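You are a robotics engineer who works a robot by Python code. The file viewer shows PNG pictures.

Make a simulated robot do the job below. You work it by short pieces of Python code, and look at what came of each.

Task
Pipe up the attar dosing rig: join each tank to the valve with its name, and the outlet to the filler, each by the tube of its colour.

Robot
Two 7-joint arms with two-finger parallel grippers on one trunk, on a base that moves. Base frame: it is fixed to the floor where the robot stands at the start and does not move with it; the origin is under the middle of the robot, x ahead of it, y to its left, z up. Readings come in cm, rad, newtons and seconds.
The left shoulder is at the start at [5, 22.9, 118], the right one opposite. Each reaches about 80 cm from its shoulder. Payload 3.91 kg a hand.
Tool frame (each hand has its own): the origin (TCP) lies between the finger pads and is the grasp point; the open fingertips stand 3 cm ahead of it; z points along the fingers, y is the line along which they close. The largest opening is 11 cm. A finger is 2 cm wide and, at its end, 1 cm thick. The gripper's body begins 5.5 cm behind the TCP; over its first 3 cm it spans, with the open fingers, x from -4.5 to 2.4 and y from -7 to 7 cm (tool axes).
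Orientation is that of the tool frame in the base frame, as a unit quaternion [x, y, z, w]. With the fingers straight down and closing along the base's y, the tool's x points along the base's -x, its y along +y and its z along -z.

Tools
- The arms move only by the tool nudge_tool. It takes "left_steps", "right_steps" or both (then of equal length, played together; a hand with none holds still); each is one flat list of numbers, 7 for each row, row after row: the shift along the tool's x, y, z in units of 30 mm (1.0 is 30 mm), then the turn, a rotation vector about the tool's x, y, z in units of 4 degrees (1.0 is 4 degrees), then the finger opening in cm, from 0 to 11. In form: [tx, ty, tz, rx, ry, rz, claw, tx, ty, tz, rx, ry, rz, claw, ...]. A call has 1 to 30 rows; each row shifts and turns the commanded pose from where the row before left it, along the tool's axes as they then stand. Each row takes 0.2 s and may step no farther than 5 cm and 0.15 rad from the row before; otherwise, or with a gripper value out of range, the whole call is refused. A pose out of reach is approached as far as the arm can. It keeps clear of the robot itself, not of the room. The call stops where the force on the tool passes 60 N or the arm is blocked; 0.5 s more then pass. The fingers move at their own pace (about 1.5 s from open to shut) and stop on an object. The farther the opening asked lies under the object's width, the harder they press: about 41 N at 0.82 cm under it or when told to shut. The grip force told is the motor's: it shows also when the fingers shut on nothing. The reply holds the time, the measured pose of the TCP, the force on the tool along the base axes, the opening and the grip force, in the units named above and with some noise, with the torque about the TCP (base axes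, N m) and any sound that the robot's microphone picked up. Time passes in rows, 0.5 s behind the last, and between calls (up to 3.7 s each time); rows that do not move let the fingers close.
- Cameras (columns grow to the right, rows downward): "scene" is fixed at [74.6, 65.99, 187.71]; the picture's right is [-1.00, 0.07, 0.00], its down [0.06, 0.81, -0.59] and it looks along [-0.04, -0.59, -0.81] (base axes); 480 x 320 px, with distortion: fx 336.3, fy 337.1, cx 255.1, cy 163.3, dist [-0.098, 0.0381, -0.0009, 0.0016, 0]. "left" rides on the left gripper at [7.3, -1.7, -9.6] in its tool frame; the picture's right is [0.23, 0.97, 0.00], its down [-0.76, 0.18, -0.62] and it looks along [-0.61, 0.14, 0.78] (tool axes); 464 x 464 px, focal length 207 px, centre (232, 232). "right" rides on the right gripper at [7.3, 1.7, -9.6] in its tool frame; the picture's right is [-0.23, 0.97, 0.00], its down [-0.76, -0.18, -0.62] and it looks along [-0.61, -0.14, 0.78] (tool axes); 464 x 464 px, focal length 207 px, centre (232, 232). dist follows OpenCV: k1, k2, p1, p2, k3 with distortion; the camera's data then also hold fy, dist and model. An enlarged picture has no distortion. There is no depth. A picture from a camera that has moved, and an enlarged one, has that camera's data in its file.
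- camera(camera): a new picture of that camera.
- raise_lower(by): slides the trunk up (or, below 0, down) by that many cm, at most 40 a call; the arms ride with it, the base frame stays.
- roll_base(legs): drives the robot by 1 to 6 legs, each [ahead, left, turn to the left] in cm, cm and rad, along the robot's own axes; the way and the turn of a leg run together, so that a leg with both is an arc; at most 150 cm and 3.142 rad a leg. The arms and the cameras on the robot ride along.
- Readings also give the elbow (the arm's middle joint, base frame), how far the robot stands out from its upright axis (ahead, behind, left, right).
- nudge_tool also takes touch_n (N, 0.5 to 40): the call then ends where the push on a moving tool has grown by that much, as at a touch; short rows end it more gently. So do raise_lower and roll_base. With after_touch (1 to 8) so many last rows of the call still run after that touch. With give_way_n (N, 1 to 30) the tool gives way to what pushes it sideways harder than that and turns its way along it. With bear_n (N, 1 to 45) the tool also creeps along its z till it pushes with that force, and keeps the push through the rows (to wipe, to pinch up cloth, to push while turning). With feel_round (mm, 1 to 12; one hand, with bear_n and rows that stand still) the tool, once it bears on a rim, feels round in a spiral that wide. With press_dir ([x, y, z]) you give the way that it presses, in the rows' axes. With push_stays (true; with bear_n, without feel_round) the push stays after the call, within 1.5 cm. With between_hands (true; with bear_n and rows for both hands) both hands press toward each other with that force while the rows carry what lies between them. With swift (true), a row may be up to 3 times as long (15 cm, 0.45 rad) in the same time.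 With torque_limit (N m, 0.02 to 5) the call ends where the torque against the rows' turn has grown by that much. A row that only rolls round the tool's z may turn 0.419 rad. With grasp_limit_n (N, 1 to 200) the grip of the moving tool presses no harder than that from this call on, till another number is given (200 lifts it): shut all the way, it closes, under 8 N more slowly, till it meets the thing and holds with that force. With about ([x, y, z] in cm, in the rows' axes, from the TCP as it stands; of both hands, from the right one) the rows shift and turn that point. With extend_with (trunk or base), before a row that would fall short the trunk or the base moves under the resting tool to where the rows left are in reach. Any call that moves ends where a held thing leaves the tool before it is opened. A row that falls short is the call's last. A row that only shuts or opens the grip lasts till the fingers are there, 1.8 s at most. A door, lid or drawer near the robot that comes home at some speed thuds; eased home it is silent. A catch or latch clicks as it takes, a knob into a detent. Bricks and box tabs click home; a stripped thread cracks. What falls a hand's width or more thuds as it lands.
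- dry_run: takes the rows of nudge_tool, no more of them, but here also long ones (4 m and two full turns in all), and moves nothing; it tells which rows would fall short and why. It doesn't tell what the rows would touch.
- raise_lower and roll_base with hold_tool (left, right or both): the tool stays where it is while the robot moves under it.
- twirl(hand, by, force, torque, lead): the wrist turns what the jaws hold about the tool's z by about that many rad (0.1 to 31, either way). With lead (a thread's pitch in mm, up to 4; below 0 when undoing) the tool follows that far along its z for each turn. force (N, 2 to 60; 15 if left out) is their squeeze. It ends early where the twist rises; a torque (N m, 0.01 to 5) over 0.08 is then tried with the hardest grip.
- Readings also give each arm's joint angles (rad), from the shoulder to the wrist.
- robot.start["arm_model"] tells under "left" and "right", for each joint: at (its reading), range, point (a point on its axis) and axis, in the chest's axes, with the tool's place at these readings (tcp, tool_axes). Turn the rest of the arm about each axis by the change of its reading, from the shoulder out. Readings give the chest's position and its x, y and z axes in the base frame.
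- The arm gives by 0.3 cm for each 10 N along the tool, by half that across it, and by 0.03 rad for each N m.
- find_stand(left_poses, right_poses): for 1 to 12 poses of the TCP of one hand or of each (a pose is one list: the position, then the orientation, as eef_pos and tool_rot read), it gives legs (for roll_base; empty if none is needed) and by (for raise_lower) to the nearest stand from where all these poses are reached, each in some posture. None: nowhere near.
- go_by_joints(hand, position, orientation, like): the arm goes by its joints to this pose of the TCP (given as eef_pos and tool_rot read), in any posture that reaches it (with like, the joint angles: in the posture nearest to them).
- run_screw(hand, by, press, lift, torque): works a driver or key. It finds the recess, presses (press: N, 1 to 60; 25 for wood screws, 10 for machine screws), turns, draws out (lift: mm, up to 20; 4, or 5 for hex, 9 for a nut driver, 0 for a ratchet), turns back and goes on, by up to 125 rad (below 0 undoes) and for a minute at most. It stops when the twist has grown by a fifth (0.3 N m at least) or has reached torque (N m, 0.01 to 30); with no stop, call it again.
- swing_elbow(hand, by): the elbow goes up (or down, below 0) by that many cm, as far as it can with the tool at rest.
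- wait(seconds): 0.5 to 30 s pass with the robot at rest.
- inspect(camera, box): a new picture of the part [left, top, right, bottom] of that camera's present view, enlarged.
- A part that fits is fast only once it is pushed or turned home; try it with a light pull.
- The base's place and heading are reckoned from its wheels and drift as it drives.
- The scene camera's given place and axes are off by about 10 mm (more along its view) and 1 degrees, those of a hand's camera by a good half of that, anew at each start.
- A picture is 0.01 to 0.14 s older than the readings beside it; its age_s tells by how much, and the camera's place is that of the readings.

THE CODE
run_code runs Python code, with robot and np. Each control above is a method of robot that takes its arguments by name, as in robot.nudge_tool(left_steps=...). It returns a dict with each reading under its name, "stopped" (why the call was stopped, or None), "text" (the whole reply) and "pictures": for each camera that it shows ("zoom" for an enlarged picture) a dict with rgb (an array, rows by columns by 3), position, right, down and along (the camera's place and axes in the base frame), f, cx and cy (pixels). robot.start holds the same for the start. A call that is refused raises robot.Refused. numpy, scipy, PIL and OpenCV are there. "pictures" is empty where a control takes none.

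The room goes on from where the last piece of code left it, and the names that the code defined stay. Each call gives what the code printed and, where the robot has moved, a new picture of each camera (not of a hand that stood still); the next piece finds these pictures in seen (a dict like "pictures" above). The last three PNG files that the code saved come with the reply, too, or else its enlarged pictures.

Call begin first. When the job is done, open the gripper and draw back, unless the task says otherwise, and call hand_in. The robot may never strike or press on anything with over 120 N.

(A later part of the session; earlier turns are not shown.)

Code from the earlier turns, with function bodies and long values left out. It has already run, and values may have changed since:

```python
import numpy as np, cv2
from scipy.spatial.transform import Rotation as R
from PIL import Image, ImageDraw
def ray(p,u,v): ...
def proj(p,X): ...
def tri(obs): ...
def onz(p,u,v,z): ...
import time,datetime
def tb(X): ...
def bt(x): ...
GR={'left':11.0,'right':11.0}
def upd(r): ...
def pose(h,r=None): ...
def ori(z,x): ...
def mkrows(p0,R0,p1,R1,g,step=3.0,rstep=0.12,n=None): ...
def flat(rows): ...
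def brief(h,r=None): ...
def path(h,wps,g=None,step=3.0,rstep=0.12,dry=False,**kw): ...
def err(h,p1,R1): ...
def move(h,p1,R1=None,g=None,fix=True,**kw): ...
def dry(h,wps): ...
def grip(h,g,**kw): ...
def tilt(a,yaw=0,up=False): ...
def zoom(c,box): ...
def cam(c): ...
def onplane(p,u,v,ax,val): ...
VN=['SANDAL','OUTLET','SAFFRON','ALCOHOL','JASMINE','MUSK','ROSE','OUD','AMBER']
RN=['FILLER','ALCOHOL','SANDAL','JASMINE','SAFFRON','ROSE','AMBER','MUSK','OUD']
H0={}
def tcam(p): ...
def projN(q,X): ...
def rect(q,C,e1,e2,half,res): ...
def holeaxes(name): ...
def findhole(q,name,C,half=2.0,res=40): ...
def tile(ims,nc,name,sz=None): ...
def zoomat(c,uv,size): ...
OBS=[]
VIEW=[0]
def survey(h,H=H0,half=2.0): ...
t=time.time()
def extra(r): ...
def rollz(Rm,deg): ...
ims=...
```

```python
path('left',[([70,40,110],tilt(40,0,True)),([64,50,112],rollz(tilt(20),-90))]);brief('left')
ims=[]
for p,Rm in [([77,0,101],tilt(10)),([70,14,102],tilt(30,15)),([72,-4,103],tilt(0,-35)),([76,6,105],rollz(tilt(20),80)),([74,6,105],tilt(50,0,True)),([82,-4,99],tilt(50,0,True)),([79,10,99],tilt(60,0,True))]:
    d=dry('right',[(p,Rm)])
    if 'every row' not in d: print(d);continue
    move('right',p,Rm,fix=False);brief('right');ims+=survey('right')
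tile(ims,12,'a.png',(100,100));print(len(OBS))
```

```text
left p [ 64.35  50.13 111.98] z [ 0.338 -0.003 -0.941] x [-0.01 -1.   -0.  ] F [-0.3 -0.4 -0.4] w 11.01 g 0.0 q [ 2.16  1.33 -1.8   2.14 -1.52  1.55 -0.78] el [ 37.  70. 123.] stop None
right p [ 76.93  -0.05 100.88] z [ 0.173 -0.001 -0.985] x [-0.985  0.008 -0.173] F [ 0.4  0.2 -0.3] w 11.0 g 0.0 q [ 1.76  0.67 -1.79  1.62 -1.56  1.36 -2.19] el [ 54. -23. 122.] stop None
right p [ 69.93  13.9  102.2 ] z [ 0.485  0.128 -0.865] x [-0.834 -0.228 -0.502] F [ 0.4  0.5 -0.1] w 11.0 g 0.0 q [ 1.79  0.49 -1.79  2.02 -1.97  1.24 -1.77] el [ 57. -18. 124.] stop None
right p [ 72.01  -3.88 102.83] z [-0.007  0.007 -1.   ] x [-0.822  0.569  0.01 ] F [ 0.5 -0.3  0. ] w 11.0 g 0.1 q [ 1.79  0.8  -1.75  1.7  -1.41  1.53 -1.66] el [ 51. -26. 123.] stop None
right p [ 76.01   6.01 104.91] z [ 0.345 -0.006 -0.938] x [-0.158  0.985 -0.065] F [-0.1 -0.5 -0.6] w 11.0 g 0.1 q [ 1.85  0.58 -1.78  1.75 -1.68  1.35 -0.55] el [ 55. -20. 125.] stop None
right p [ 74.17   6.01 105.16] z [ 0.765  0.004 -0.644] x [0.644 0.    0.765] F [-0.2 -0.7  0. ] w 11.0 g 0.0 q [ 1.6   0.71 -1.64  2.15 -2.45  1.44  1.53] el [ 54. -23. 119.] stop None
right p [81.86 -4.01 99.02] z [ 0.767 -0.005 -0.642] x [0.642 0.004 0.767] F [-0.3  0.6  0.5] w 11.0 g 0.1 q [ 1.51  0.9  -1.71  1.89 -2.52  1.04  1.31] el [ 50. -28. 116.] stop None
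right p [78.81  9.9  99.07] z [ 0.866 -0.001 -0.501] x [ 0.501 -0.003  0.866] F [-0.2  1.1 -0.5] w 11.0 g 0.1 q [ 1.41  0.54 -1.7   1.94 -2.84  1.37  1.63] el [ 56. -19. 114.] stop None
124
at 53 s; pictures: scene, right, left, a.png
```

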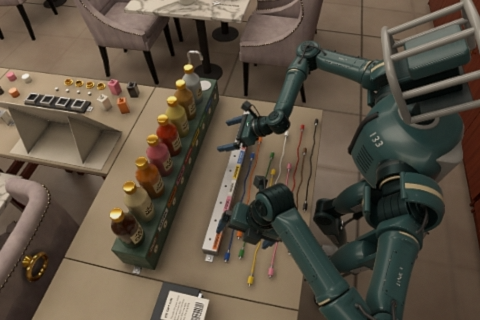

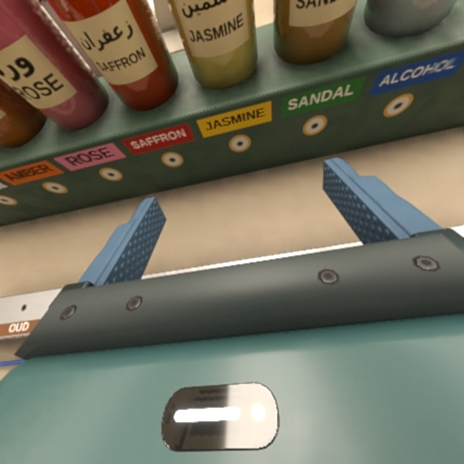

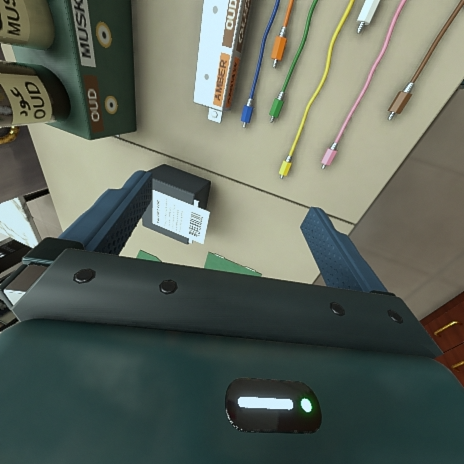

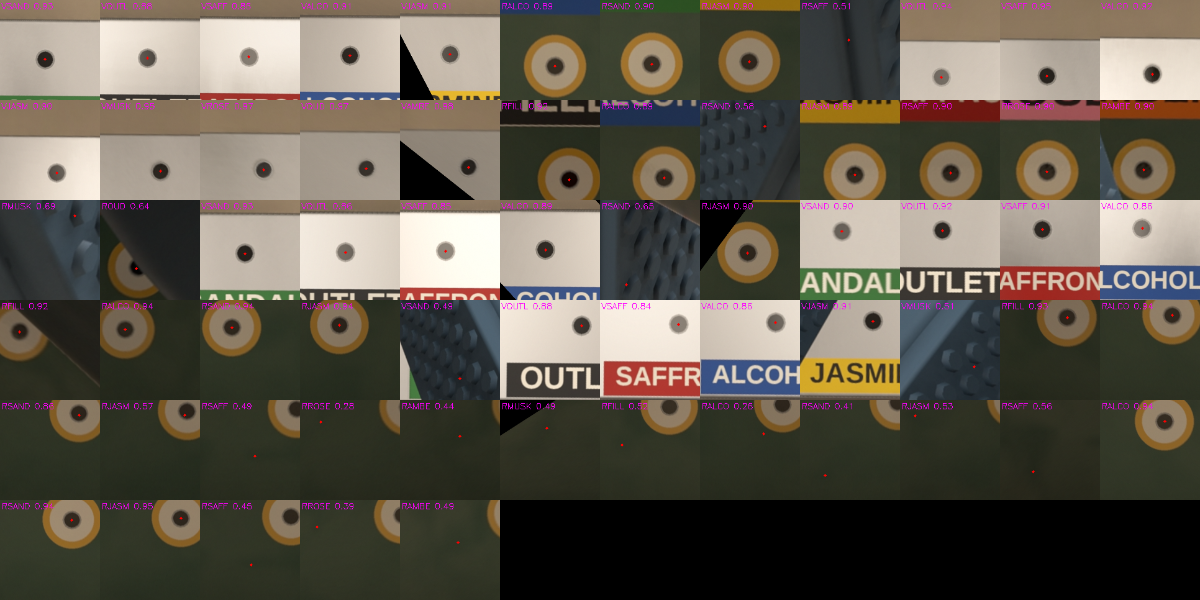

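```python
from scipy.optimize import least_squares
def holes(x):
    H={}
    for i,n in enumerate(VN): H['V'+n]=x[0:3]+(i-4)*x[3]*np.array([np.sin(x[4]),np.cos(x[4]),0])
    for i,n in enumerate(RN): H['R'+n]=x[5:8]+(i-4)*x[8]*np.array([np.sin(x[9]),np.cos(x[9]),0])
    return H
def solve(fs=False):
    views=sorted({o['view'] for o in OBS});vi={v:i for i,v in enumerate(views)}
    def res(x,raw=False):
        H=holes(x);out=[]
        for o in OBS:
            c=x[10:16] if o['h']=='left' else x[16:22]
            v=x[24+6*vi[o['view']]:30+6*vi[o['view']]]
            Rn=R.from_rotvec(v[3:]).as_matrix()
            pos=o['tool'][0]+v[:3]+Rn@(o['pos']+o['Rc']@c[:3]-o['tool'][0]);Rc=Rn@o['Rc']@R.from_rotvec(c[3:]).as_matrix()
            d=Rc.T@(H[o['n']]-pos)
            out+=list((d[:2]/d[2]*(1+x[22 if o['h']=='left' else 23])-o['xy'])/0.0012)
        if raw: return np.array(out)
        v=x[24:].reshape(-1,6)
        return np.concatenate([out,(v[:,:3]/0.1).ravel(),(v[:,3:]/0.003).ravel(),x[22:24]/(0.02 if fs else 1e-5),x[10:13]/.6,x[16:19]/.6])
    x0=np.concatenate([[76.8,18.2,89.45,6.5,0,91.25,18.1,91.6,8.2,0],np.zeros(14+6*len(views))])
    s=least_squares(res,x0,loss='soft_l1',f_scale=2,x_scale='jac')
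    x=s.x;rr=res(x,True)
    print('rms',rr.std(),'max',np.abs(rr).max());print(x[:10]);print(x[10:16],x[16:22],x[22:24]);print(x[24:].reshape(-1,6).std(0))
    return x
xf=solve(True);xs=solve(False)
print(xs[24:].reshape(-1,6))
```

```text
rms 0.17461042032582397 max 0.9872695683884233
[77.404 17.835 89.137  6.61   0.007 92.191 17.733 91.09   8.412  0.007]
[-0.259  0.353 -0.336  0.012  0.012  0.008] [-0.268  0.642  0.339 -0.003 -0.004 -0.003] [0.001 0.   ]
[0.063 0.057 0.048 0.001 0.001 0.001]
rms 0.17683717210890268 max 0.9612376811241978
[77.404 17.835 89.138  6.61   0.007 92.188 17.732 91.095  8.413  0.007]
[-0.258  0.354 -0.326  0.011  0.012  0.008] [-0.269  0.643  0.347 -0.003 -0.004 -0.003] [0. 0.]
[0.063 0.057 0.047 0.001 0.001 0.001]
[[-0.036 -0.048  0.003 -0.001  0.001 -0.001]
 [ 0.047 -0.067  0.028  0.    -0.001 -0.001]
 [-0.027  0.018  0.041 -0.001 -0.    -0.   ]
 [-0.13   0.023 -0.01  -0.001  0.001  0.   ]
 [-0.022 -0.054 -0.046 -0.001 -0.    -0.001]
 [-0.041  0.063 -0.017 -0.     0.002 -0.   ]
 [-0.024 -0.002 -0.029 -0.001  0.001 -0.003]
 [-0.039 -0.044 -0.006 -0.001  0.    -0.   ]
 [ 0.032  0.039 -0.129 -0.001  0.001  0.001]
 [-0.073 -0.139 -0.026 -0.001 -0.     0.   ]
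 [ 0.088  0.089  0.018 -0.002 -0.     0.   ]
 [ 0.118  0.027 -0.011  0.    -0.    -0.001]
 [ 0.072  0.023  0.047 -0.001 -0.001 -0.   ]
 [ 0.024  0.014  0.05  -0.001 -0.002 -0.   ]
 [ 0.013  0.038  0.075 -0.    -0.001 -0.   ]]
at 53 s; pictures: none, as the robot has not moved
```

```python
H=holes(xs);CAL={'left':xs[10:16].copy(),'right':xs[16:22].copy()}
def cc(h,p):
    q=tcam(p);c=CAL[h];Rc=np.array([q['right'],q['down'],q['along']]).T
    q['position']=q['position']+Rc@c[:3];Rc=Rc@R.from_rotvec(c[3:]).as_matrix()
    q['right'],q['down'],q['along']=Rc.T;q['h']=h;q['tool']=pose(h);return q
def look(h): return cc(h,cam(h))
def zlook(h,X,size=100):
    q=look(h);return cc(h,zoomat(h,projN(q,X),size))
def intool(q):
    p,Rm=q['tool'];o=dict(q);o['position']=Rm.T@(q['position']-p)
    for k in ('right','down','along'): o[k]=Rm.T@q[k]
    return o
def onax(q,u,v,ax,val):
    o,d=ray(q,u,v);return o+d*(val-o[ax])/d[ax]
for h in ('left','right'):
    q=intool(look(h));print(h,q['position'],q['right'],q['down'],q['along'])
path('right',[([68,-6,110],tilt(40,0,True)),([62,-14,112],rollz(tilt(20),90))])
def pickR(yaw,a=45):
    "tool for a plug that points along yaw (deg from +u); a = angle between tool z and plug axis"
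    return tilt(90-a,yaw,True)
print(dry('left',[([68,25,105],tilt(0,90)),([71,9,95],pickR(-90))]))
```

```text
left [  7.17   -1.91  -10.041] [ 0.226  0.974 -0.015] [-0.773  0.17  -0.612] [-0.593  0.15   0.791]
right [ 6.679  1.45  -9.673] [-0.227  0.974  0.006] [-0.761 -0.174 -0.625] [-0.607 -0.147  0.781]
every row is in reach
at 58 s; pictures: scene, right
```

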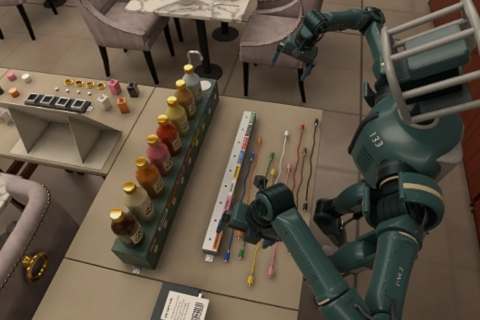

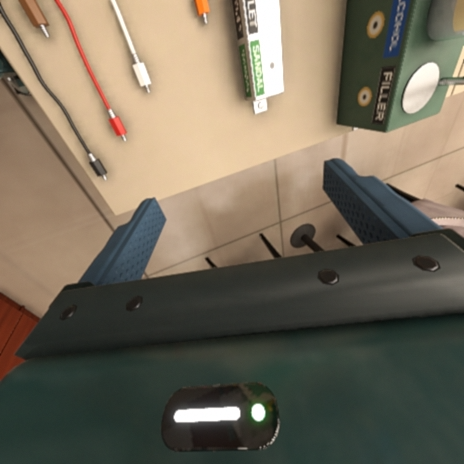

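```python
r=path('left',[([68,28,106],tilt(0,90)),([70,11,96],pickR(-90))],g=3.6);brief('left')
move('right',[62,-6,104],tilt(35,60),g=3.6,fix=False);brief('right')
a=zlook('left',[71,8,86],120)
b=zlook('right',[71,8,86],120)
c=zlook('right',[70,11,96],160)
```

```text
left p [69.94 10.98 96.17] z [ 0.001 -0.708 -0.706] x [-0.002 -0.706  0.708] F [ 0.8 -0.5  0.5] w 3.56 g 0.0 q [ 1.46  0.42 -1.7   1.62 -1.29  0.69 -0.57] el [ 58.  52. 114.] stop None
  >> right hand out of reach, approached as far as the arm can: row 20 (row 20: joint 7 at its end (1 is at the shoulder); short by 0.5 cm and 0.122 rad)
right p [ 62.11  -7.33 105.12] z [ 0.372  0.455 -0.809] x [-0.678 -0.462 -0.572] F [-0.   0.1 -1. ] w 3.64 g 0.1 q [ 1.57  1.52 -1.47  2.31 -1.45  1.01 -3.01] el [ 33. -36. 119.] stop None
at 66 s; pictures: scene, right, left, 260_zoom.png, 262_zoom.png, 264_zoom.png
```

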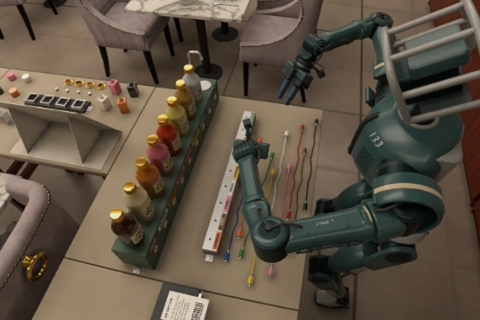

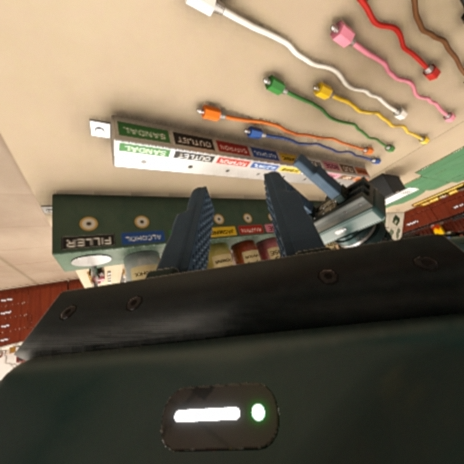

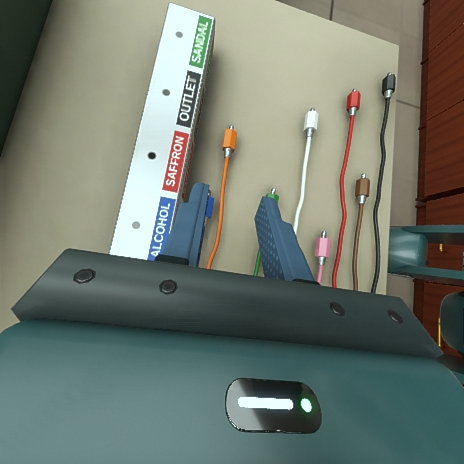

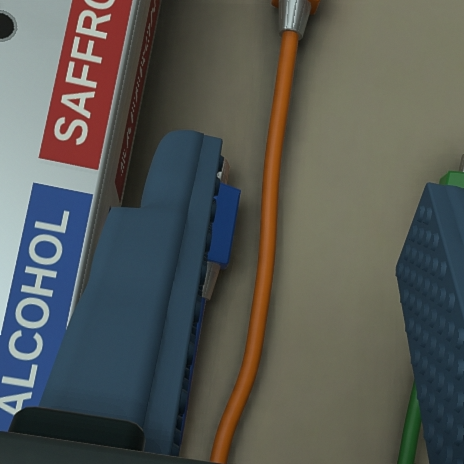

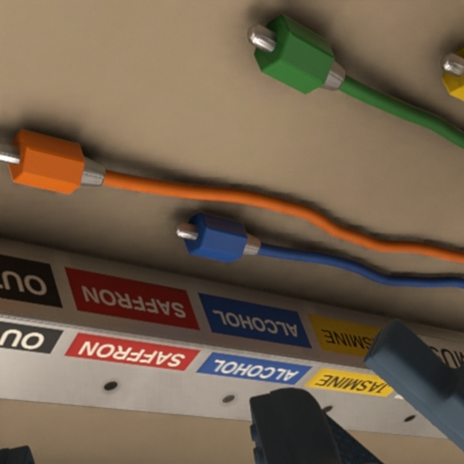

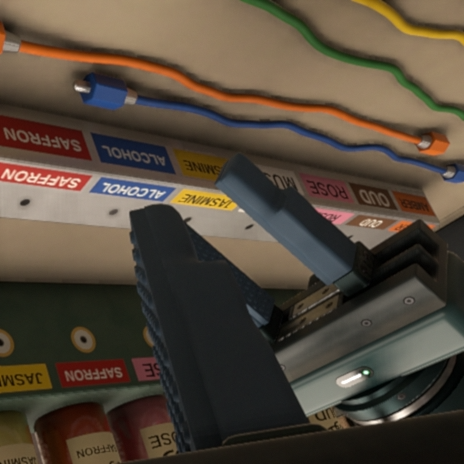

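```python
at=intool(a)
print('finger',onax(at,432,184,1,1.78),onax(at,398,268,1,1.78))
d=zlook('left',[69,-0.3,86.2],78)
e=zlook('right',[69,-0.3,86.2],78)
def up2(q,f=2): return cv2.resize(q['rgb'],None,fx=f,fy=f,interpolation=cv2.INTER_CUBIC)
Image.fromarray(np.hstack([d['rgb'],e['rgb']])).resize((464*3,464*3//2),Image.BICUBIC).save('a.png')
```

```text
finger [1.18  1.78  2.372] [-0.767  1.78   2.57 ]
at 66 s; pictures: a.png
```

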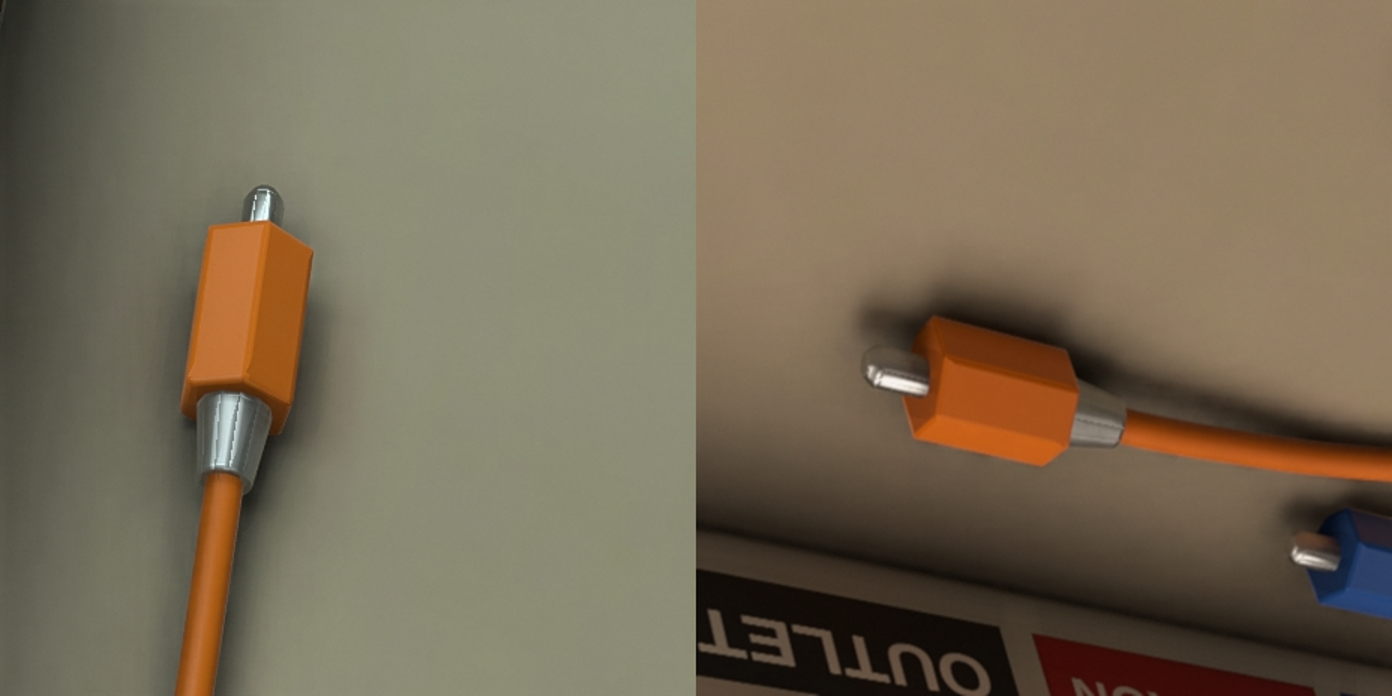

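```python
def tr(a_,b_): return tri([(d,a_[0]/1.5,a_[1]/1.5),(e,(b_[0]-696)/1.5,b_[1]/1.5)])
for n,a_,b_ in [('ftop+',(211,226),(914,438)),('ftop-',(270,222),(939,418)),('fside-',(313,251),(947,358)),('rtop+',(190,380),(1044,465)),('rtop-',(250,378),(1070,446)),('rside',(291,405),(1078,385)),('rbot',(282,433),(1067,349)),('tipc',(263,204),(884,369)),('cone end',(223,477),(1122,427))]:
    print(n,*tr(a_,b_))
print('tip dia',41/1.5/d['f']*np.linalg.norm(d['position']-[69,-2,86]),'tube',36/1.5/d['f']*np.linalg.norm(d['position']-[69,3,86]))
```

```text
ftop+ [71.038 -1.648 86.038] [0.02, 0.02]
ftop- [70.317 -1.624 86.448] [0.01, 0.01]
fside- [69.669 -1.652 86.033] [0.01, 0.01]
rtop+ [70.971  0.508 86.043] [0.01, 0.01]
rtop- [70.249  0.52  86.442] [0.01, 0.01]
rside [69.617  0.481 85.951] [0.0, 0.0]
rbot [69.605  0.488 85.228] [0.0, 0.0]
tipc [70.362 -2.328 85.699] [0.03, 0.03]
cone end [70.284  1.591 85.759] [0.05, 0.05]
tip dia 0.6021593306684577 tube 0.4810088587230856
at 66 s; pictures: none, as the robot has not moved
```

```python
move('right',[62,-12,112],rollz(tilt(10),60),g=11,fix=False)
move('left',[66,20,116],rollz(tilt(-10),-30),g=11,fix=False)
move('left',[66,20,116],tilt(-20),fix=False);brief('left')
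def ortho(qs,u0,u1,w0,w1,z=85.5,res=16,grid=5):
    uu=np.arange(u1,u0,-1/res);ww=np.arange(w1,w0,-1/res)
    X=np.stack(np.broadcast_arrays(uu[:,None],ww[None,:],z),-1)
    out=np.zeros(X.shape[:2]+(3,),np.uint8)
    for q in qs:
        uv=projN(q,X).astype(np.float32);hh,wd=q['rgb'].shape[:2]
        ok=(uv[...,0]>0)&(uv[...,0]<wd-1)&(uv[...,1]>0)&(uv[...,1]<hh-1)&((X-q['position'])@q['along']>0)
        im=cv2.remap(q['rgb'],uv[...,0],uv[...,1],cv2.INTER_LINEAR);out[ok]=im[ok]
    if grid:
        for u in np.arange(np.ceil(u0/grid)*grid,u1,grid):
            y=int((u1-u)*res);cv2.putText(out,'%g'%u,(2,y+4),0,0.45,(255,0,255),1)
            for w in np.arange(np.ceil(w0/grid)*grid,w1,grid):
                x=int((w1-w)*res);cv2.drawMarker(out,(x,y),(255,0,255),0,5,1)
        for w in np.arange(np.ceil(w0/grid)*grid,w1,grid): cv2.putText(out,'%g'%w,(int((w1-w)*res)-8,12),0,0.45,(255,0,255),1)
    return out
qs=[look('left')]+[cc('left',zoom('left',[x,y,x+170,y+170])) for y in (0,110) for x in (0,147,294)]
Image.fromarray(ortho(qs,44,84,-22,62)).save('a.png')
```

```text
left p [ 66.09  20.03 115.93] z [-0.346  0.003 -0.938] x [-0.938  0.005  0.346] F [ 0.8 -0.6 -0.8] w 10.99 g 0.1 q [ 1.92  0.22 -1.58  1.3  -0.92  1.87 -1.96] el [ 58.  45. 128.] stop None
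at 73 s; pictures: scene, right, left, a.png
```

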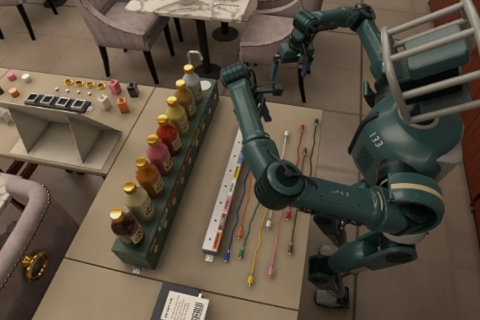

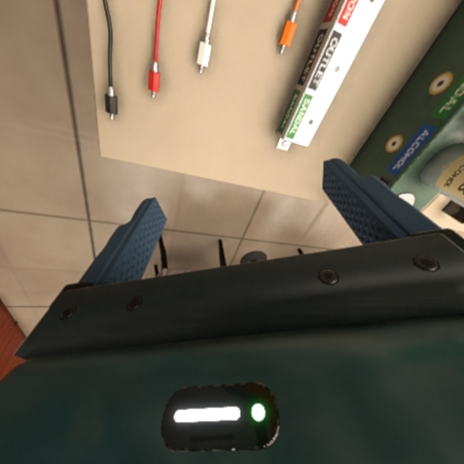

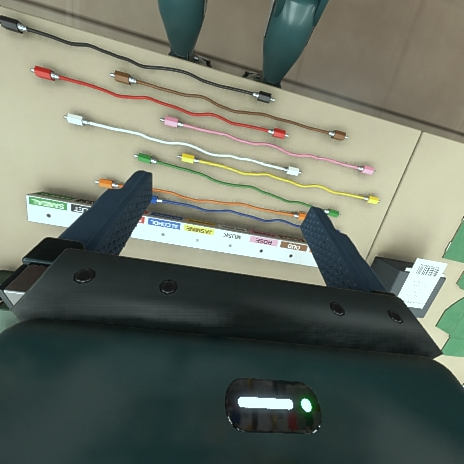

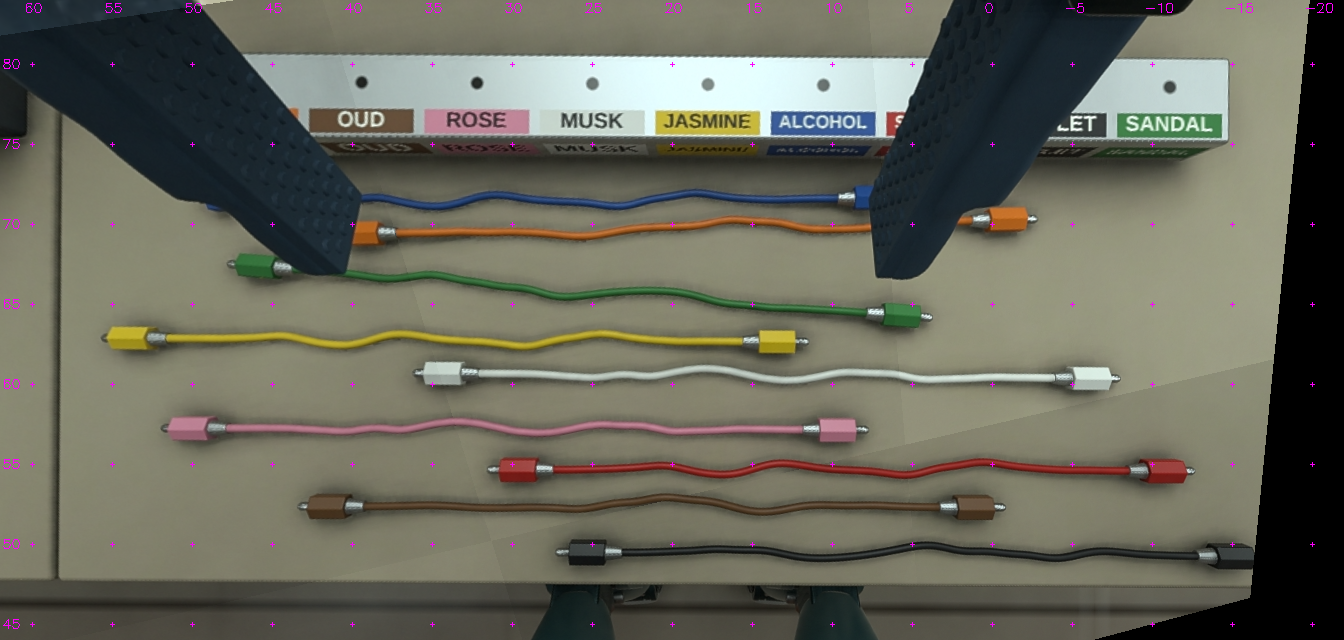

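```python
move('left',[70,30,112],tilt(45,0),g=2.5,fix=False);brief('left')
wp=[([58,-2,112],rollz(tilt(30,45),90))]
print(dry('right',wp))
path('right',wp);brief('right')
q=zlook('right',[65,30,117],200)
z_=robot.inspect(camera='scene',box=[200,120,320,220])
```

```text
left p [ 69.82  29.88 111.88] z [ 0.71   0.003 -0.704] x [-0.704 -0.004 -0.71 ] F [ 0.2 -0.1 -0.5] w 2.57 g 0.1 q [ 2.06  0.7  -1.81  2.23 -2.02  1.39 -1.53] el [ 51.  59. 129.] stop None
every row is in reach
right p [ 57.79  -1.97 112.02] z [ 0.356  0.352 -0.866] x [-0.706  0.708 -0.002] F [ 0.7  0.1 -0.4] w 10.95 g 0.0 q [ 1.8   1.33 -1.34  2.44 -1.38  1.33 -1.18] el [ 38. -35. 120.] stop None
at 77 s; pictures: scene, right, left, 285_zoom.png, 286_zoom.png
```

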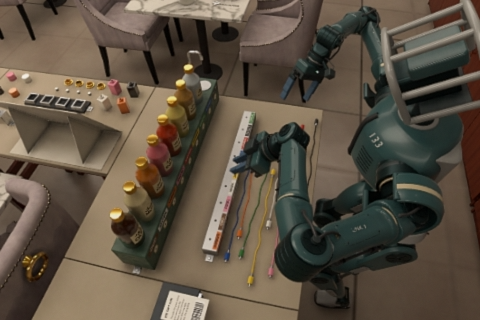

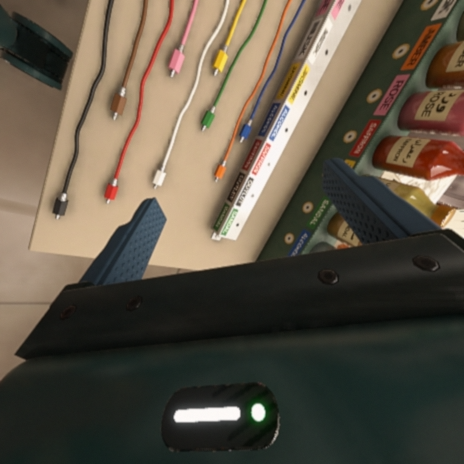

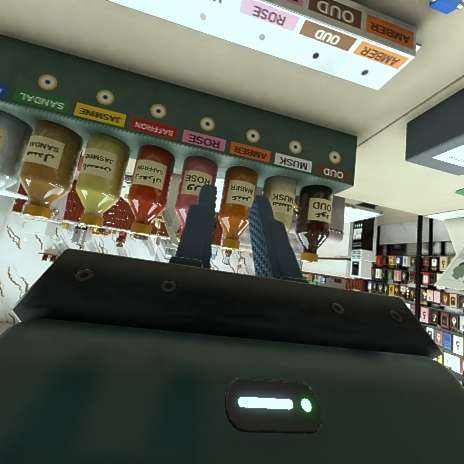

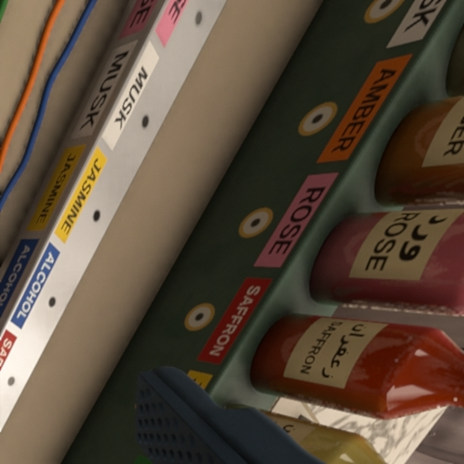

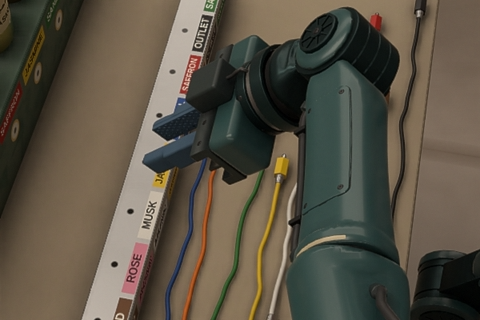

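```python
wp=[([62,6,112],tilt(92,85,True))]
d=dry('right',wp);print(d)
if 'every' in d:
    path('right',wp);brief('right')
q=zlook('right',[64,30,116],200)
ql=dict(q);p,Rm=pose('left');ql['position']=Rm.T@(q['position']-p)
for k in ('right','down','along'): ql[k]=Rm.T@q[k]
print(ql['position'])
xx=np.arange(14,-10,-1/30);zz=np.arange(-24,5,1/30)
X=np.stack(np.broadcast_arrays(xx[:,None],-1.7,zz[None,:]),-1);uv=projN(ql,X).astype(np.float32)
im=cv2.remap(q['rgb'],uv[...,0],uv[...,1],cv2.INTER_LINEAR)
for x in range(-8,14,2):
    cv2.putText(im,str(x),(2,int((14-x)*30)+4),0,.45,(255,0,255))
    for z in range(-22,5,2): cv2.drawMarker(im,(int((z+24)*30),int((14-x)*30)),(255,0,255),0,5)
for z in range(-22,5,2): cv2.putText(im,str(z),(int((z+24)*30)-8,12),0,.45,(255,0,255))
Image.fromarray(im).save('a.png')
```

```text
every row is in reach
right p [ 62.09   5.98 112.09] z [0.084 0.996 0.036] x [-0.001 -0.036  0.999] F [ 0.4 -0.2 -0.3] w 10.95 g 0.0 q [ 1.12  1.27 -1.3   2.13 -0.04  0.65 -1.74] el [ 39. -34. 114.] stop None
[  0.921 -34.009  -9.96 ]
at 80 s; pictures: scene, right, a.png
```

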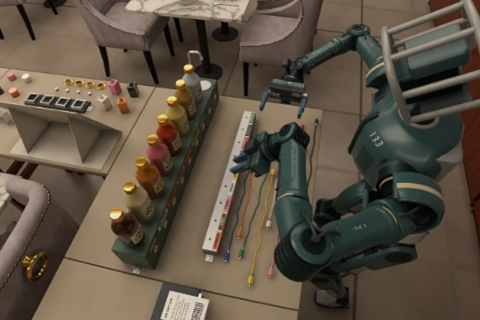

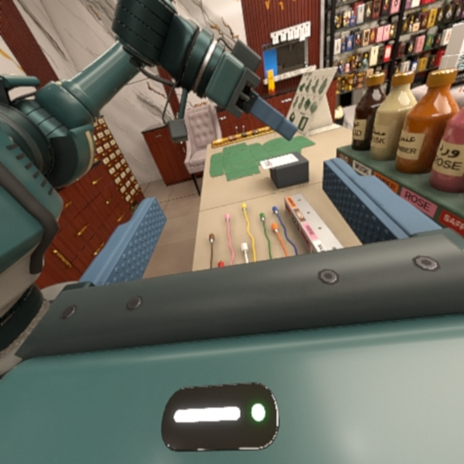

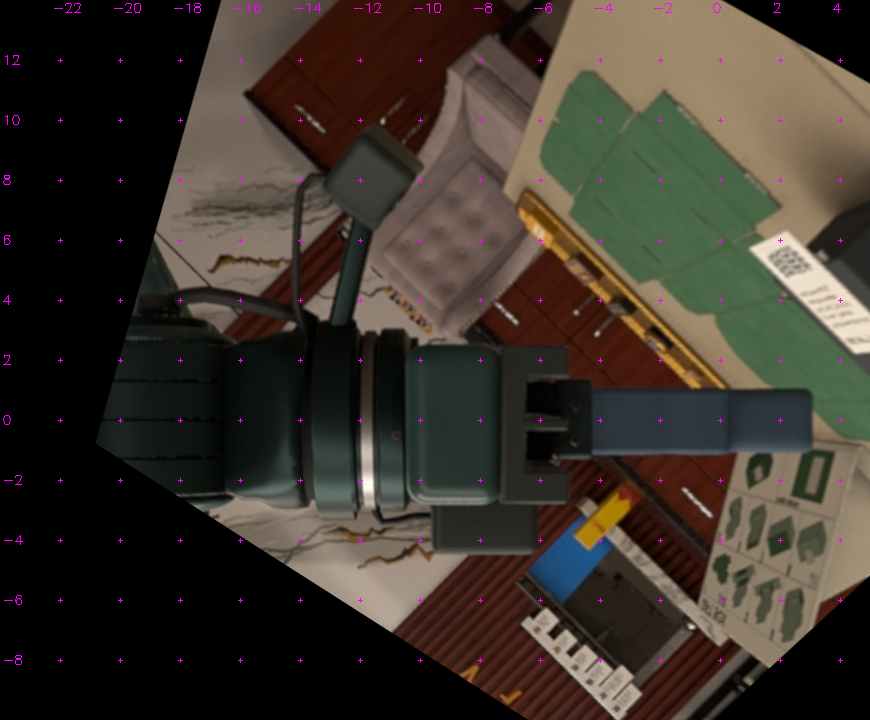

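```python
from scipy.optimize import minimize
from scipy.ndimage import map_coordinates
AA=50.
def frame(yaw,pitch=0,roll=0):
    "plug frame: columns axis, side, up"
    return R.from_euler('ZYX',[yaw,-pitch,roll],degrees=True).as_matrix()
HEX=np.array([[s*1.08,0.79*np.sin(k*np.pi/3),0.79*np.cos(k*np.pi/3)] for s in (1,-1) for k in range(6)])
_t=np.linspace(0,2*np.pi,16,endpoint=False)
def ring(x,r): return np.stack([np.full(16,x),r*np.sin(_t),r*np.cos(_t)],1)
TIP=np.vstack([ring(1.1,.29),ring(1.8,.29),ring(1.95,.25),ring(2.06,.14),[[2.1,0,0]]])
CONE=np.vstack([ring(-1.1,.52),ring(-2.2,.34)])
def hull(q,C,F,P): return cv2.convexHull(projN(q,C+P@F.T).astype(np.float32))[:,0]
def drawplug(q,C,F,im=None,col=(0,255,255)):
    im=q['rgb'].copy() if im is None else im
    for P in (HEX,TIP,CONE):
        cv2.polylines(im,[(hull(q,C,F,P)*16).astype(np.int32)],True,col,1,cv2.LINE_AA,4)
    return im
def grads(q,s):
    im=cv2.GaussianBlur(cv2.cvtColor(q['rgb'],cv2.COLOR_RGB2LAB).astype(np.float32),(0,0),s)
    im[...,0]*=0.6
    return cv2.Sobel(im,-1,1,0)/8*s,cv2.Sobel(im,-1,0,1)/8*s
def samp(hh,n):
    hh=np.vstack([hh,hh[:1]]).astype(float);L=np.r_[0,np.cumsum(np.linalg.norm(np.diff(hh,axis=0),axis=1))]
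    t=(np.arange(n)+.5)/n*L[-1];i=np.clip(np.searchsorted(L,t)-1,0,len(hh)-2)
    d=(hh[i+1]-hh[i])/(L[i+1]-L[i]+1e-9)[:,None]
    return hh[i]+d*(t-L[i])[:,None],np.stack([d[:,1],-d[:,0]],1)
def escore(q,G,C,F):
    tot=0
    for P,n,wt in ((HEX,80,1.),(TIP,24,.3),(CONE,24,.2)):
        p,nn=samp(hull(q,C,F,P),n);p=p.astype(np.float32)[None]
        gx=cv2.remap(G[0],p[...,0],p[...,1],cv2.INTER_LINEAR)[0];gy=cv2.remap(G[1],p[...,0],p[...,1],cv2.INTER_LINEAR)[0]
        tot+=wt*np.sqrt(np.linalg.norm(gx*nn[:,:1]+gy*nn[:,1:],axis=1)).mean()
    return tot
def fitplug(q,u,w,yaw,z=85.7,pitch=0,rng=0.8,yr=12,roll=0):
    G=grads(q,5);c=[]
    for du in np.arange(-rng,rng+.01,.16):
        for dw in np.arange(-rng,rng+.01,.16):
            for dy in np.arange(-yr,yr+.1,6):
                c.append((escore(q,G,np.array([u+du,w+dw,z]),frame(yaw+dy,pitch,roll)),u+du,w+dw,yaw+dy))
    c.sort(reverse=True);G=grads(q,2);best=None
    for _,a_,b_,y_ in c[:4]:
        for r0 in (roll,roll+20,roll-20):
            f=lambda x:-escore(q,G,np.array([x[0],x[1],z]),frame(x[2]*30,pitch,x[3]*100))
            x0=np.array([a_,b_,y_/30,r0/100])
            s=minimize(f,x0,method='Nelder-Mead',options=dict(initial_simplex=np.vstack([x0,x0+np.eye(4)*.08]),xatol=.003,fatol=.001))
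            if best is None or s.fun<best.fun: best=s
    x=best.x;C=np.array([x[0],x[1],z]);yaw=x[2]*30;roll=(x[3]*100+30)%60-30
    print('plug',C.round(2),'yaw %.1f roll %.0f score %.2f'%(yaw,roll,-best.fun))
    return C,yaw,roll,drawplug(q,C,frame(yaw,pitch,roll))
def graspP(C,yaw,a=AA,zt=85.1,off=-0.75):
    Rm=pickR(yaw,a);A=frame(yaw)[:,0]
    K=np.array([C[0],C[1],zt])+off*A
    return K-3.05*Rm[:,2]+1.0*Rm[:,0],Rm
path('right',[([60,-12,112],rollz(tilt(20),90))])
p,Rm=graspP([70.3,-0.8,85.7],-90)
wp=[([68,20,108],tilt(10,60)),(p+[0,0,3]-2*Rm[:,2],Rm)]
print(dry('left',wp+[(p,Rm)]))
path('left',wp,g=3.4);brief('left')
q=zlook('left',[70.3,-0.8,85.7],110)
C,yaw,roll,im=fitplug(q,70.3,-0.8,-90);Image.fromarray(im).save('a.png')
```

```text
every row is in reach
left p [70.    2.48 92.55] z [ 0.005 -0.64  -0.769] x [ 0.004 -0.769  0.64 ] F [ 0.7 -0.3  0.4] w 3.45 g 0.1 q [ 1.3   0.11 -1.58  1.35 -1.55  0.83 -0.44] el [ 59.  42. 110.] stop None
plug [70.35 -0.54 85.7 ] yaw -88.8 roll -2 score 4.58
at 88 s; pictures: scene, right, left, a.png
```

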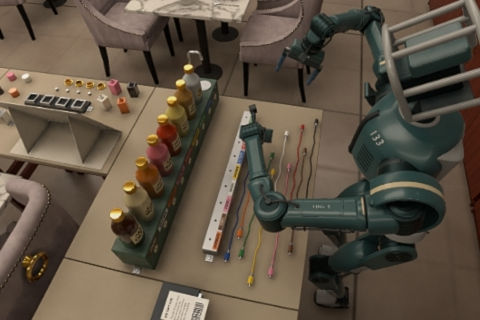

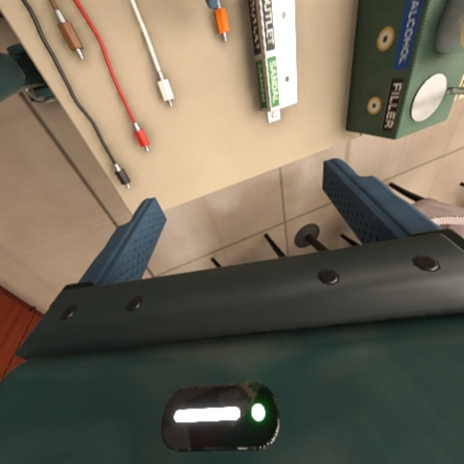

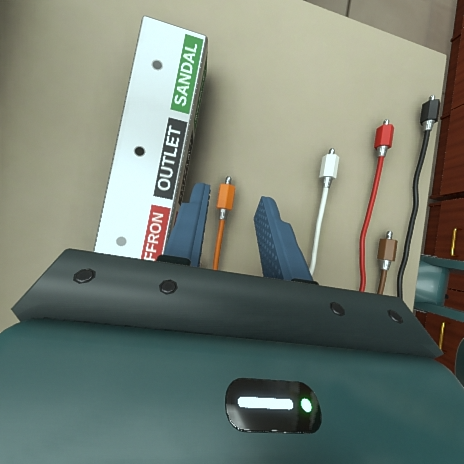

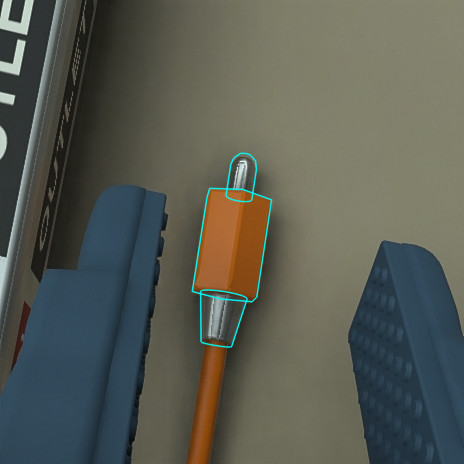

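```python
def rel(h,d,n=None,g=None,step=3.0,**kw):
    "relative shift in table frame"
    p,Rm=pose(h);g=GR[h] if g is None else g;GR[h]=g
    r=upd(robot.nudge_tool(**{h+'_steps':flat(mkrows(p,Rm,p+np.array(d,float),Rm,g,step=step,n=n))},**kw));extra(r);return r
def lowest(h):
    p,Rm=pose(h);return p+3.05*Rm[:,2]-1.0*Rm[:,0]
p,Rm=graspP(C,yaw)
move('left',p+[0,0,0.7],Rm,g=2.8,fix=False,step=1.5);brief('left');print(lowest('left'))
r=rel('left',[0,0,-1.2],n=12,touch_n=3);brief('left');print(lowest('left'))
q=zlook('left',C,110)
```

```text
left p [70.62  1.43 88.81] z [ 0.009 -0.646 -0.764] x [ 0.008 -0.764  0.646] F [-1.1 -0.6  0.1] w 2.83 g 0.0 q [ 1.24  0.06 -1.6   1.25 -1.56  0.78 -0.5 ] el [ 59.  41. 108.] stop None
[70.638  0.226 85.835]
  >> stopped in row 11 (left hand): the force on the tool changed by as much as was asked; the commanded pose now lies on the row's line, as far along as the tool got
left p [70.59  1.35 87.87] z [ 0.01  -0.645 -0.764] x [ 0.009 -0.764  0.645] F [-0.1  1.2 -0.1] w 2.83 g 0.2 q [ 1.22  0.05 -1.6   1.23 -1.56  0.77 -0.51] el [ 58.  40. 108.] stop stopped in row 11 (left hand): the force on the tool changed by as much as was asked; the commanded pose now lies on the row's line, as far along as the tool got
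[70.609  0.146 84.895]
at 92 s; pictures: scene, left, 302_zoom.png
```

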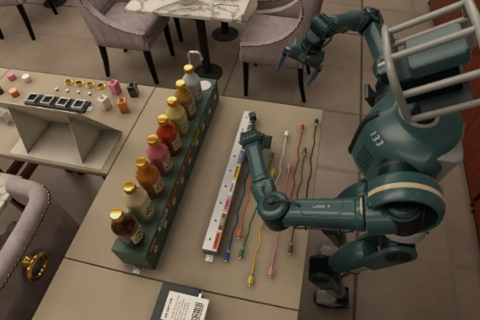

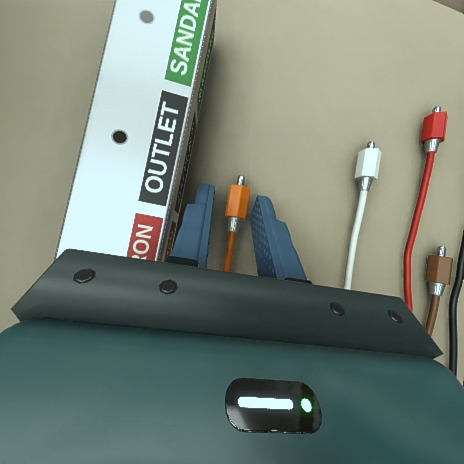

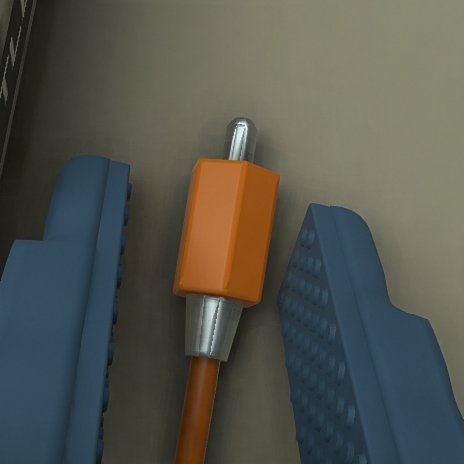

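```python
C,yaw,roll,im1=fitplug(q,70.3,-0.6,-89,rng=.3)
p,Rm=pose('left');ct=Rm.T@(C-p);print('in tool',ct,Rm.T@frame(yaw)[:,0])
rel('left',Rm[:,1]*ct[1]+[0,0,0.06])
grip('left',0);brief('left')
rel('left',[0,0,3],step=1);brief('left')
def heldF(ang,side=0,roll=0):
    a=np.radians(ang);A=np.array([np.sin(a),0,np.cos(a)]);y=np.array([0,-1.,0]);F=np.array([A,y,np.cross(A,y)]).T
    return F@frame(side,0,roll)
qh=intool(zoomat_:=cc('left',zoomat('left',projN(intool(look('left')),[0,0,3]),78)))
im2=drawplug(qh,np.array([ct[0],0,ct[2]]),heldF(AA))
tile([im1,im2],2,'a.png')
```

```text
plug [70.48 -0.52 85.7 ] yaw -88.8 roll -0 score 4.58
in tool [0.031 0.135 2.866] [ 0.764 -0.008  0.645]
left p [70.35  1.3  88.11] z [ 0.009 -0.646 -0.764] x [ 0.008 -0.764  0.646] F [-0.7  0.3 -0.1] w 1.45 g 40.8 q [ 1.23  0.06 -1.6   1.24 -1.56  0.77 -0.5 ] el [ 58.  41. 108.] stop None
left p [70.4   1.3  91.01] z [ 0.009 -0.646 -0.764] x [ 0.008 -0.764  0.646] F [-0.6  0.2 -0.3] w 1.45 g 41.2 q [ 1.28  0.07 -1.58  1.29 -1.56  0.8  -0.45] el [ 59.  41. 109.] stop None
at 94 s; pictures: scene, left, a.png
```

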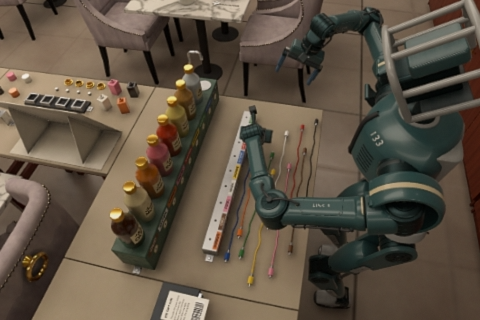

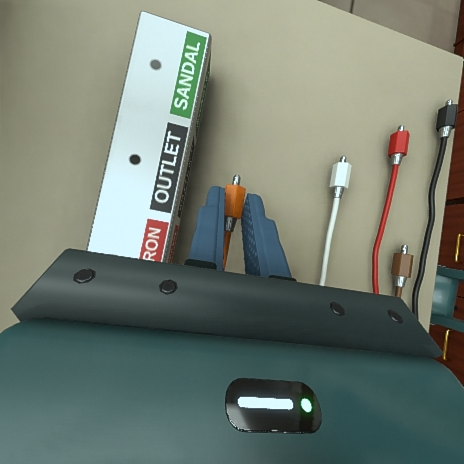

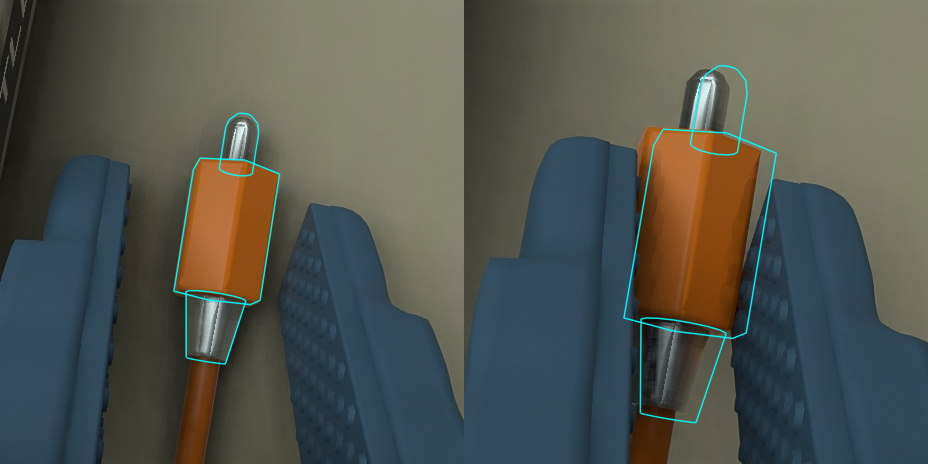

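```python
def heldpic(h): return intool(cc(h,zoomat(h,projN(intool(look(h)),[0,0,3]),78)))
def fitheld(qh,c0,ang=AA,free=False):
    best=None
    for y0 in (-.25,0,.25):
        x=np.array([c0[0],y0,c0[2],0,0])
        for s_ in (5,2):
            G=grads(qh,s_)
            f=lambda x:-escore(qh,G,x[:3],heldF(ang+x[3]*30,0,x[4]*100))+(0.02 if free else 0.1)*(((x[0]-c0[0])/.2)**2+((x[2]-c0[2])/.2)**2+(x[3]*30/4)**2)
            s=minimize(f,x,method='Nelder-Mead',options=dict(initial_simplex=np.vstack([x,x+np.eye(5)*.08]),xatol=.003,fatol=.001));x=s.x
        if best is None or s.fun<best.fun: best=s
    x=best.x;F=heldF(ang+x[3]*30,0,x[4]*100)
    print('held',x[:3].round(2),'ang %.1f roll %.0f score %.2f'%(ang+x[3]*30,x[4]*100,-best.fun),'tip',(x[:3]+2.1*F[:,0]).round(2))
    return x[:3],ang+x[3]*30,drawplug(qh,x[:3],F)
c1,a1,im1=fitheld(qh,ct);c2,a2,im2=fitheld(qh,ct,free=True)
tile([im1,im2],2,'a.png')
Rrack=pickR(0.4*-1)
wp=[([71,6,98],pickR(-90)),([76,18,100],pickR(-45)),([82,33,98],Rrack)]
print(dry('left',wp+[([89,34.6,93.3],Rrack)]))
path('left',wp,step=1.5,rstep=0.08);brief('left')
z_=robot.inspect(camera='scene',box=[150,110,320,290])
```

```text
held [-0.03 -0.14  3.  ] ang 50.3 roll -3 score 3.55 tip [ 1.59 -0.14  4.34]
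held [-0.17 -0.1   3.28] ang 48.6 roll 0 score 3.69 tip [ 1.41 -0.1   4.67]
every row is in reach
left p [82.02 33.12 97.91] z [ 0.706 -0.002 -0.708] x [ 0.708 -0.001  0.706] F [-0.3  0.1 -0.6] w 1.45 g 41.6 q [ 1.33  0.69 -1.48  1.8  -2.5   1.23  1.24] el [ 53.  59. 112.] stop None
at 100 s; pictures: scene, left, a.png
```

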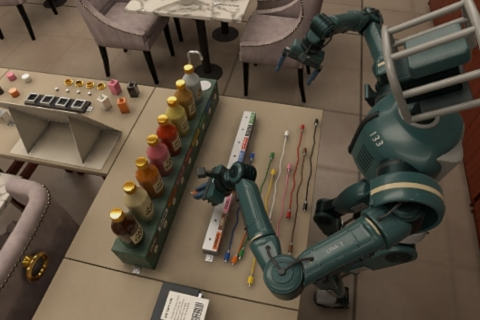

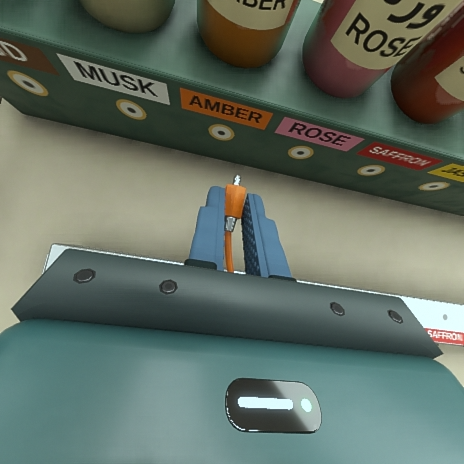

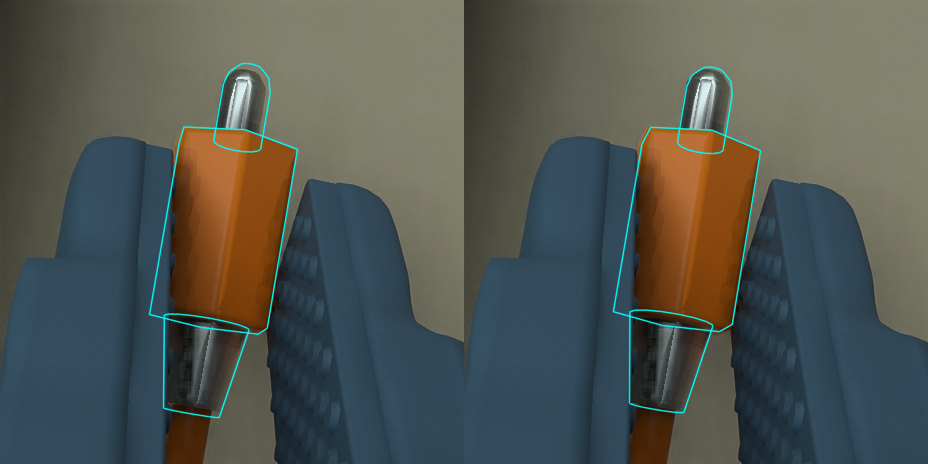

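```python
def pickR(yaw,a=AA): return tilt(90-a,yaw,True)
RYAW=-np.degrees(xs[9]);DR=frame(RYAW)[:,0]
tipT=np.array([1.5,-0.13,4.5])
Rm=pickR(RYAW,50)
move('left',H['RAMBER']-2.0*DR-Rm@tipT,Rm,fix=False,step=1.5);brief('left')
wp=[([72,-2,108],tilt(45,75,True)),([84,16,101],tilt(72,82,True))]
d=dry('right',wp);print(d)
if 'every' in d: path('right',wp);brief('right')
ql=zlook('left',H['RAMBER']-2.0*DR,110);qr=zlook('right',H['RAMBER']-2.0*DR,78)
p,Rm=pose('left')
ims=[]
for q in (ql,qr):
    im=drawplug(q,p+Rm@c1,Rm@heldF(a1));im=drawplug(q,p+Rm@c2,Rm@heldF(a2),im,(255,0,255))
    cv2.circle(im,tuple(projN(q,H['RAMBER']).round().astype(int)),2,(255,0,0),-1);ims.append(im)
tile(ims+[qr['rgb']],3,'a.png')
```

```text
left p [86.21 34.15 93.62] z [ 0.643 -0.006 -0.766] x [ 0.766 -0.01   0.643] F [-0.8 -0.4 -0.6] w 1.45 g 41.1 q [ 1.31  0.61 -1.51  1.54 -2.4   1.09  1.1 ] el [ 55.  57. 112.] stop None
every row is in reach
right p [ 83.92  16.01 101.03] z [ 0.132  0.942 -0.31 ] x [0.042 0.307 0.951] F [ 0.4 -0.3  0.2] w 10.95 g 0.1 q [ 1.12  0.44 -1.1   1.13 -0.92  0.92 -1.26] el [ 55. -17. 107.] stop None
at 105 s; pictures: scene, right, left, a.png
```

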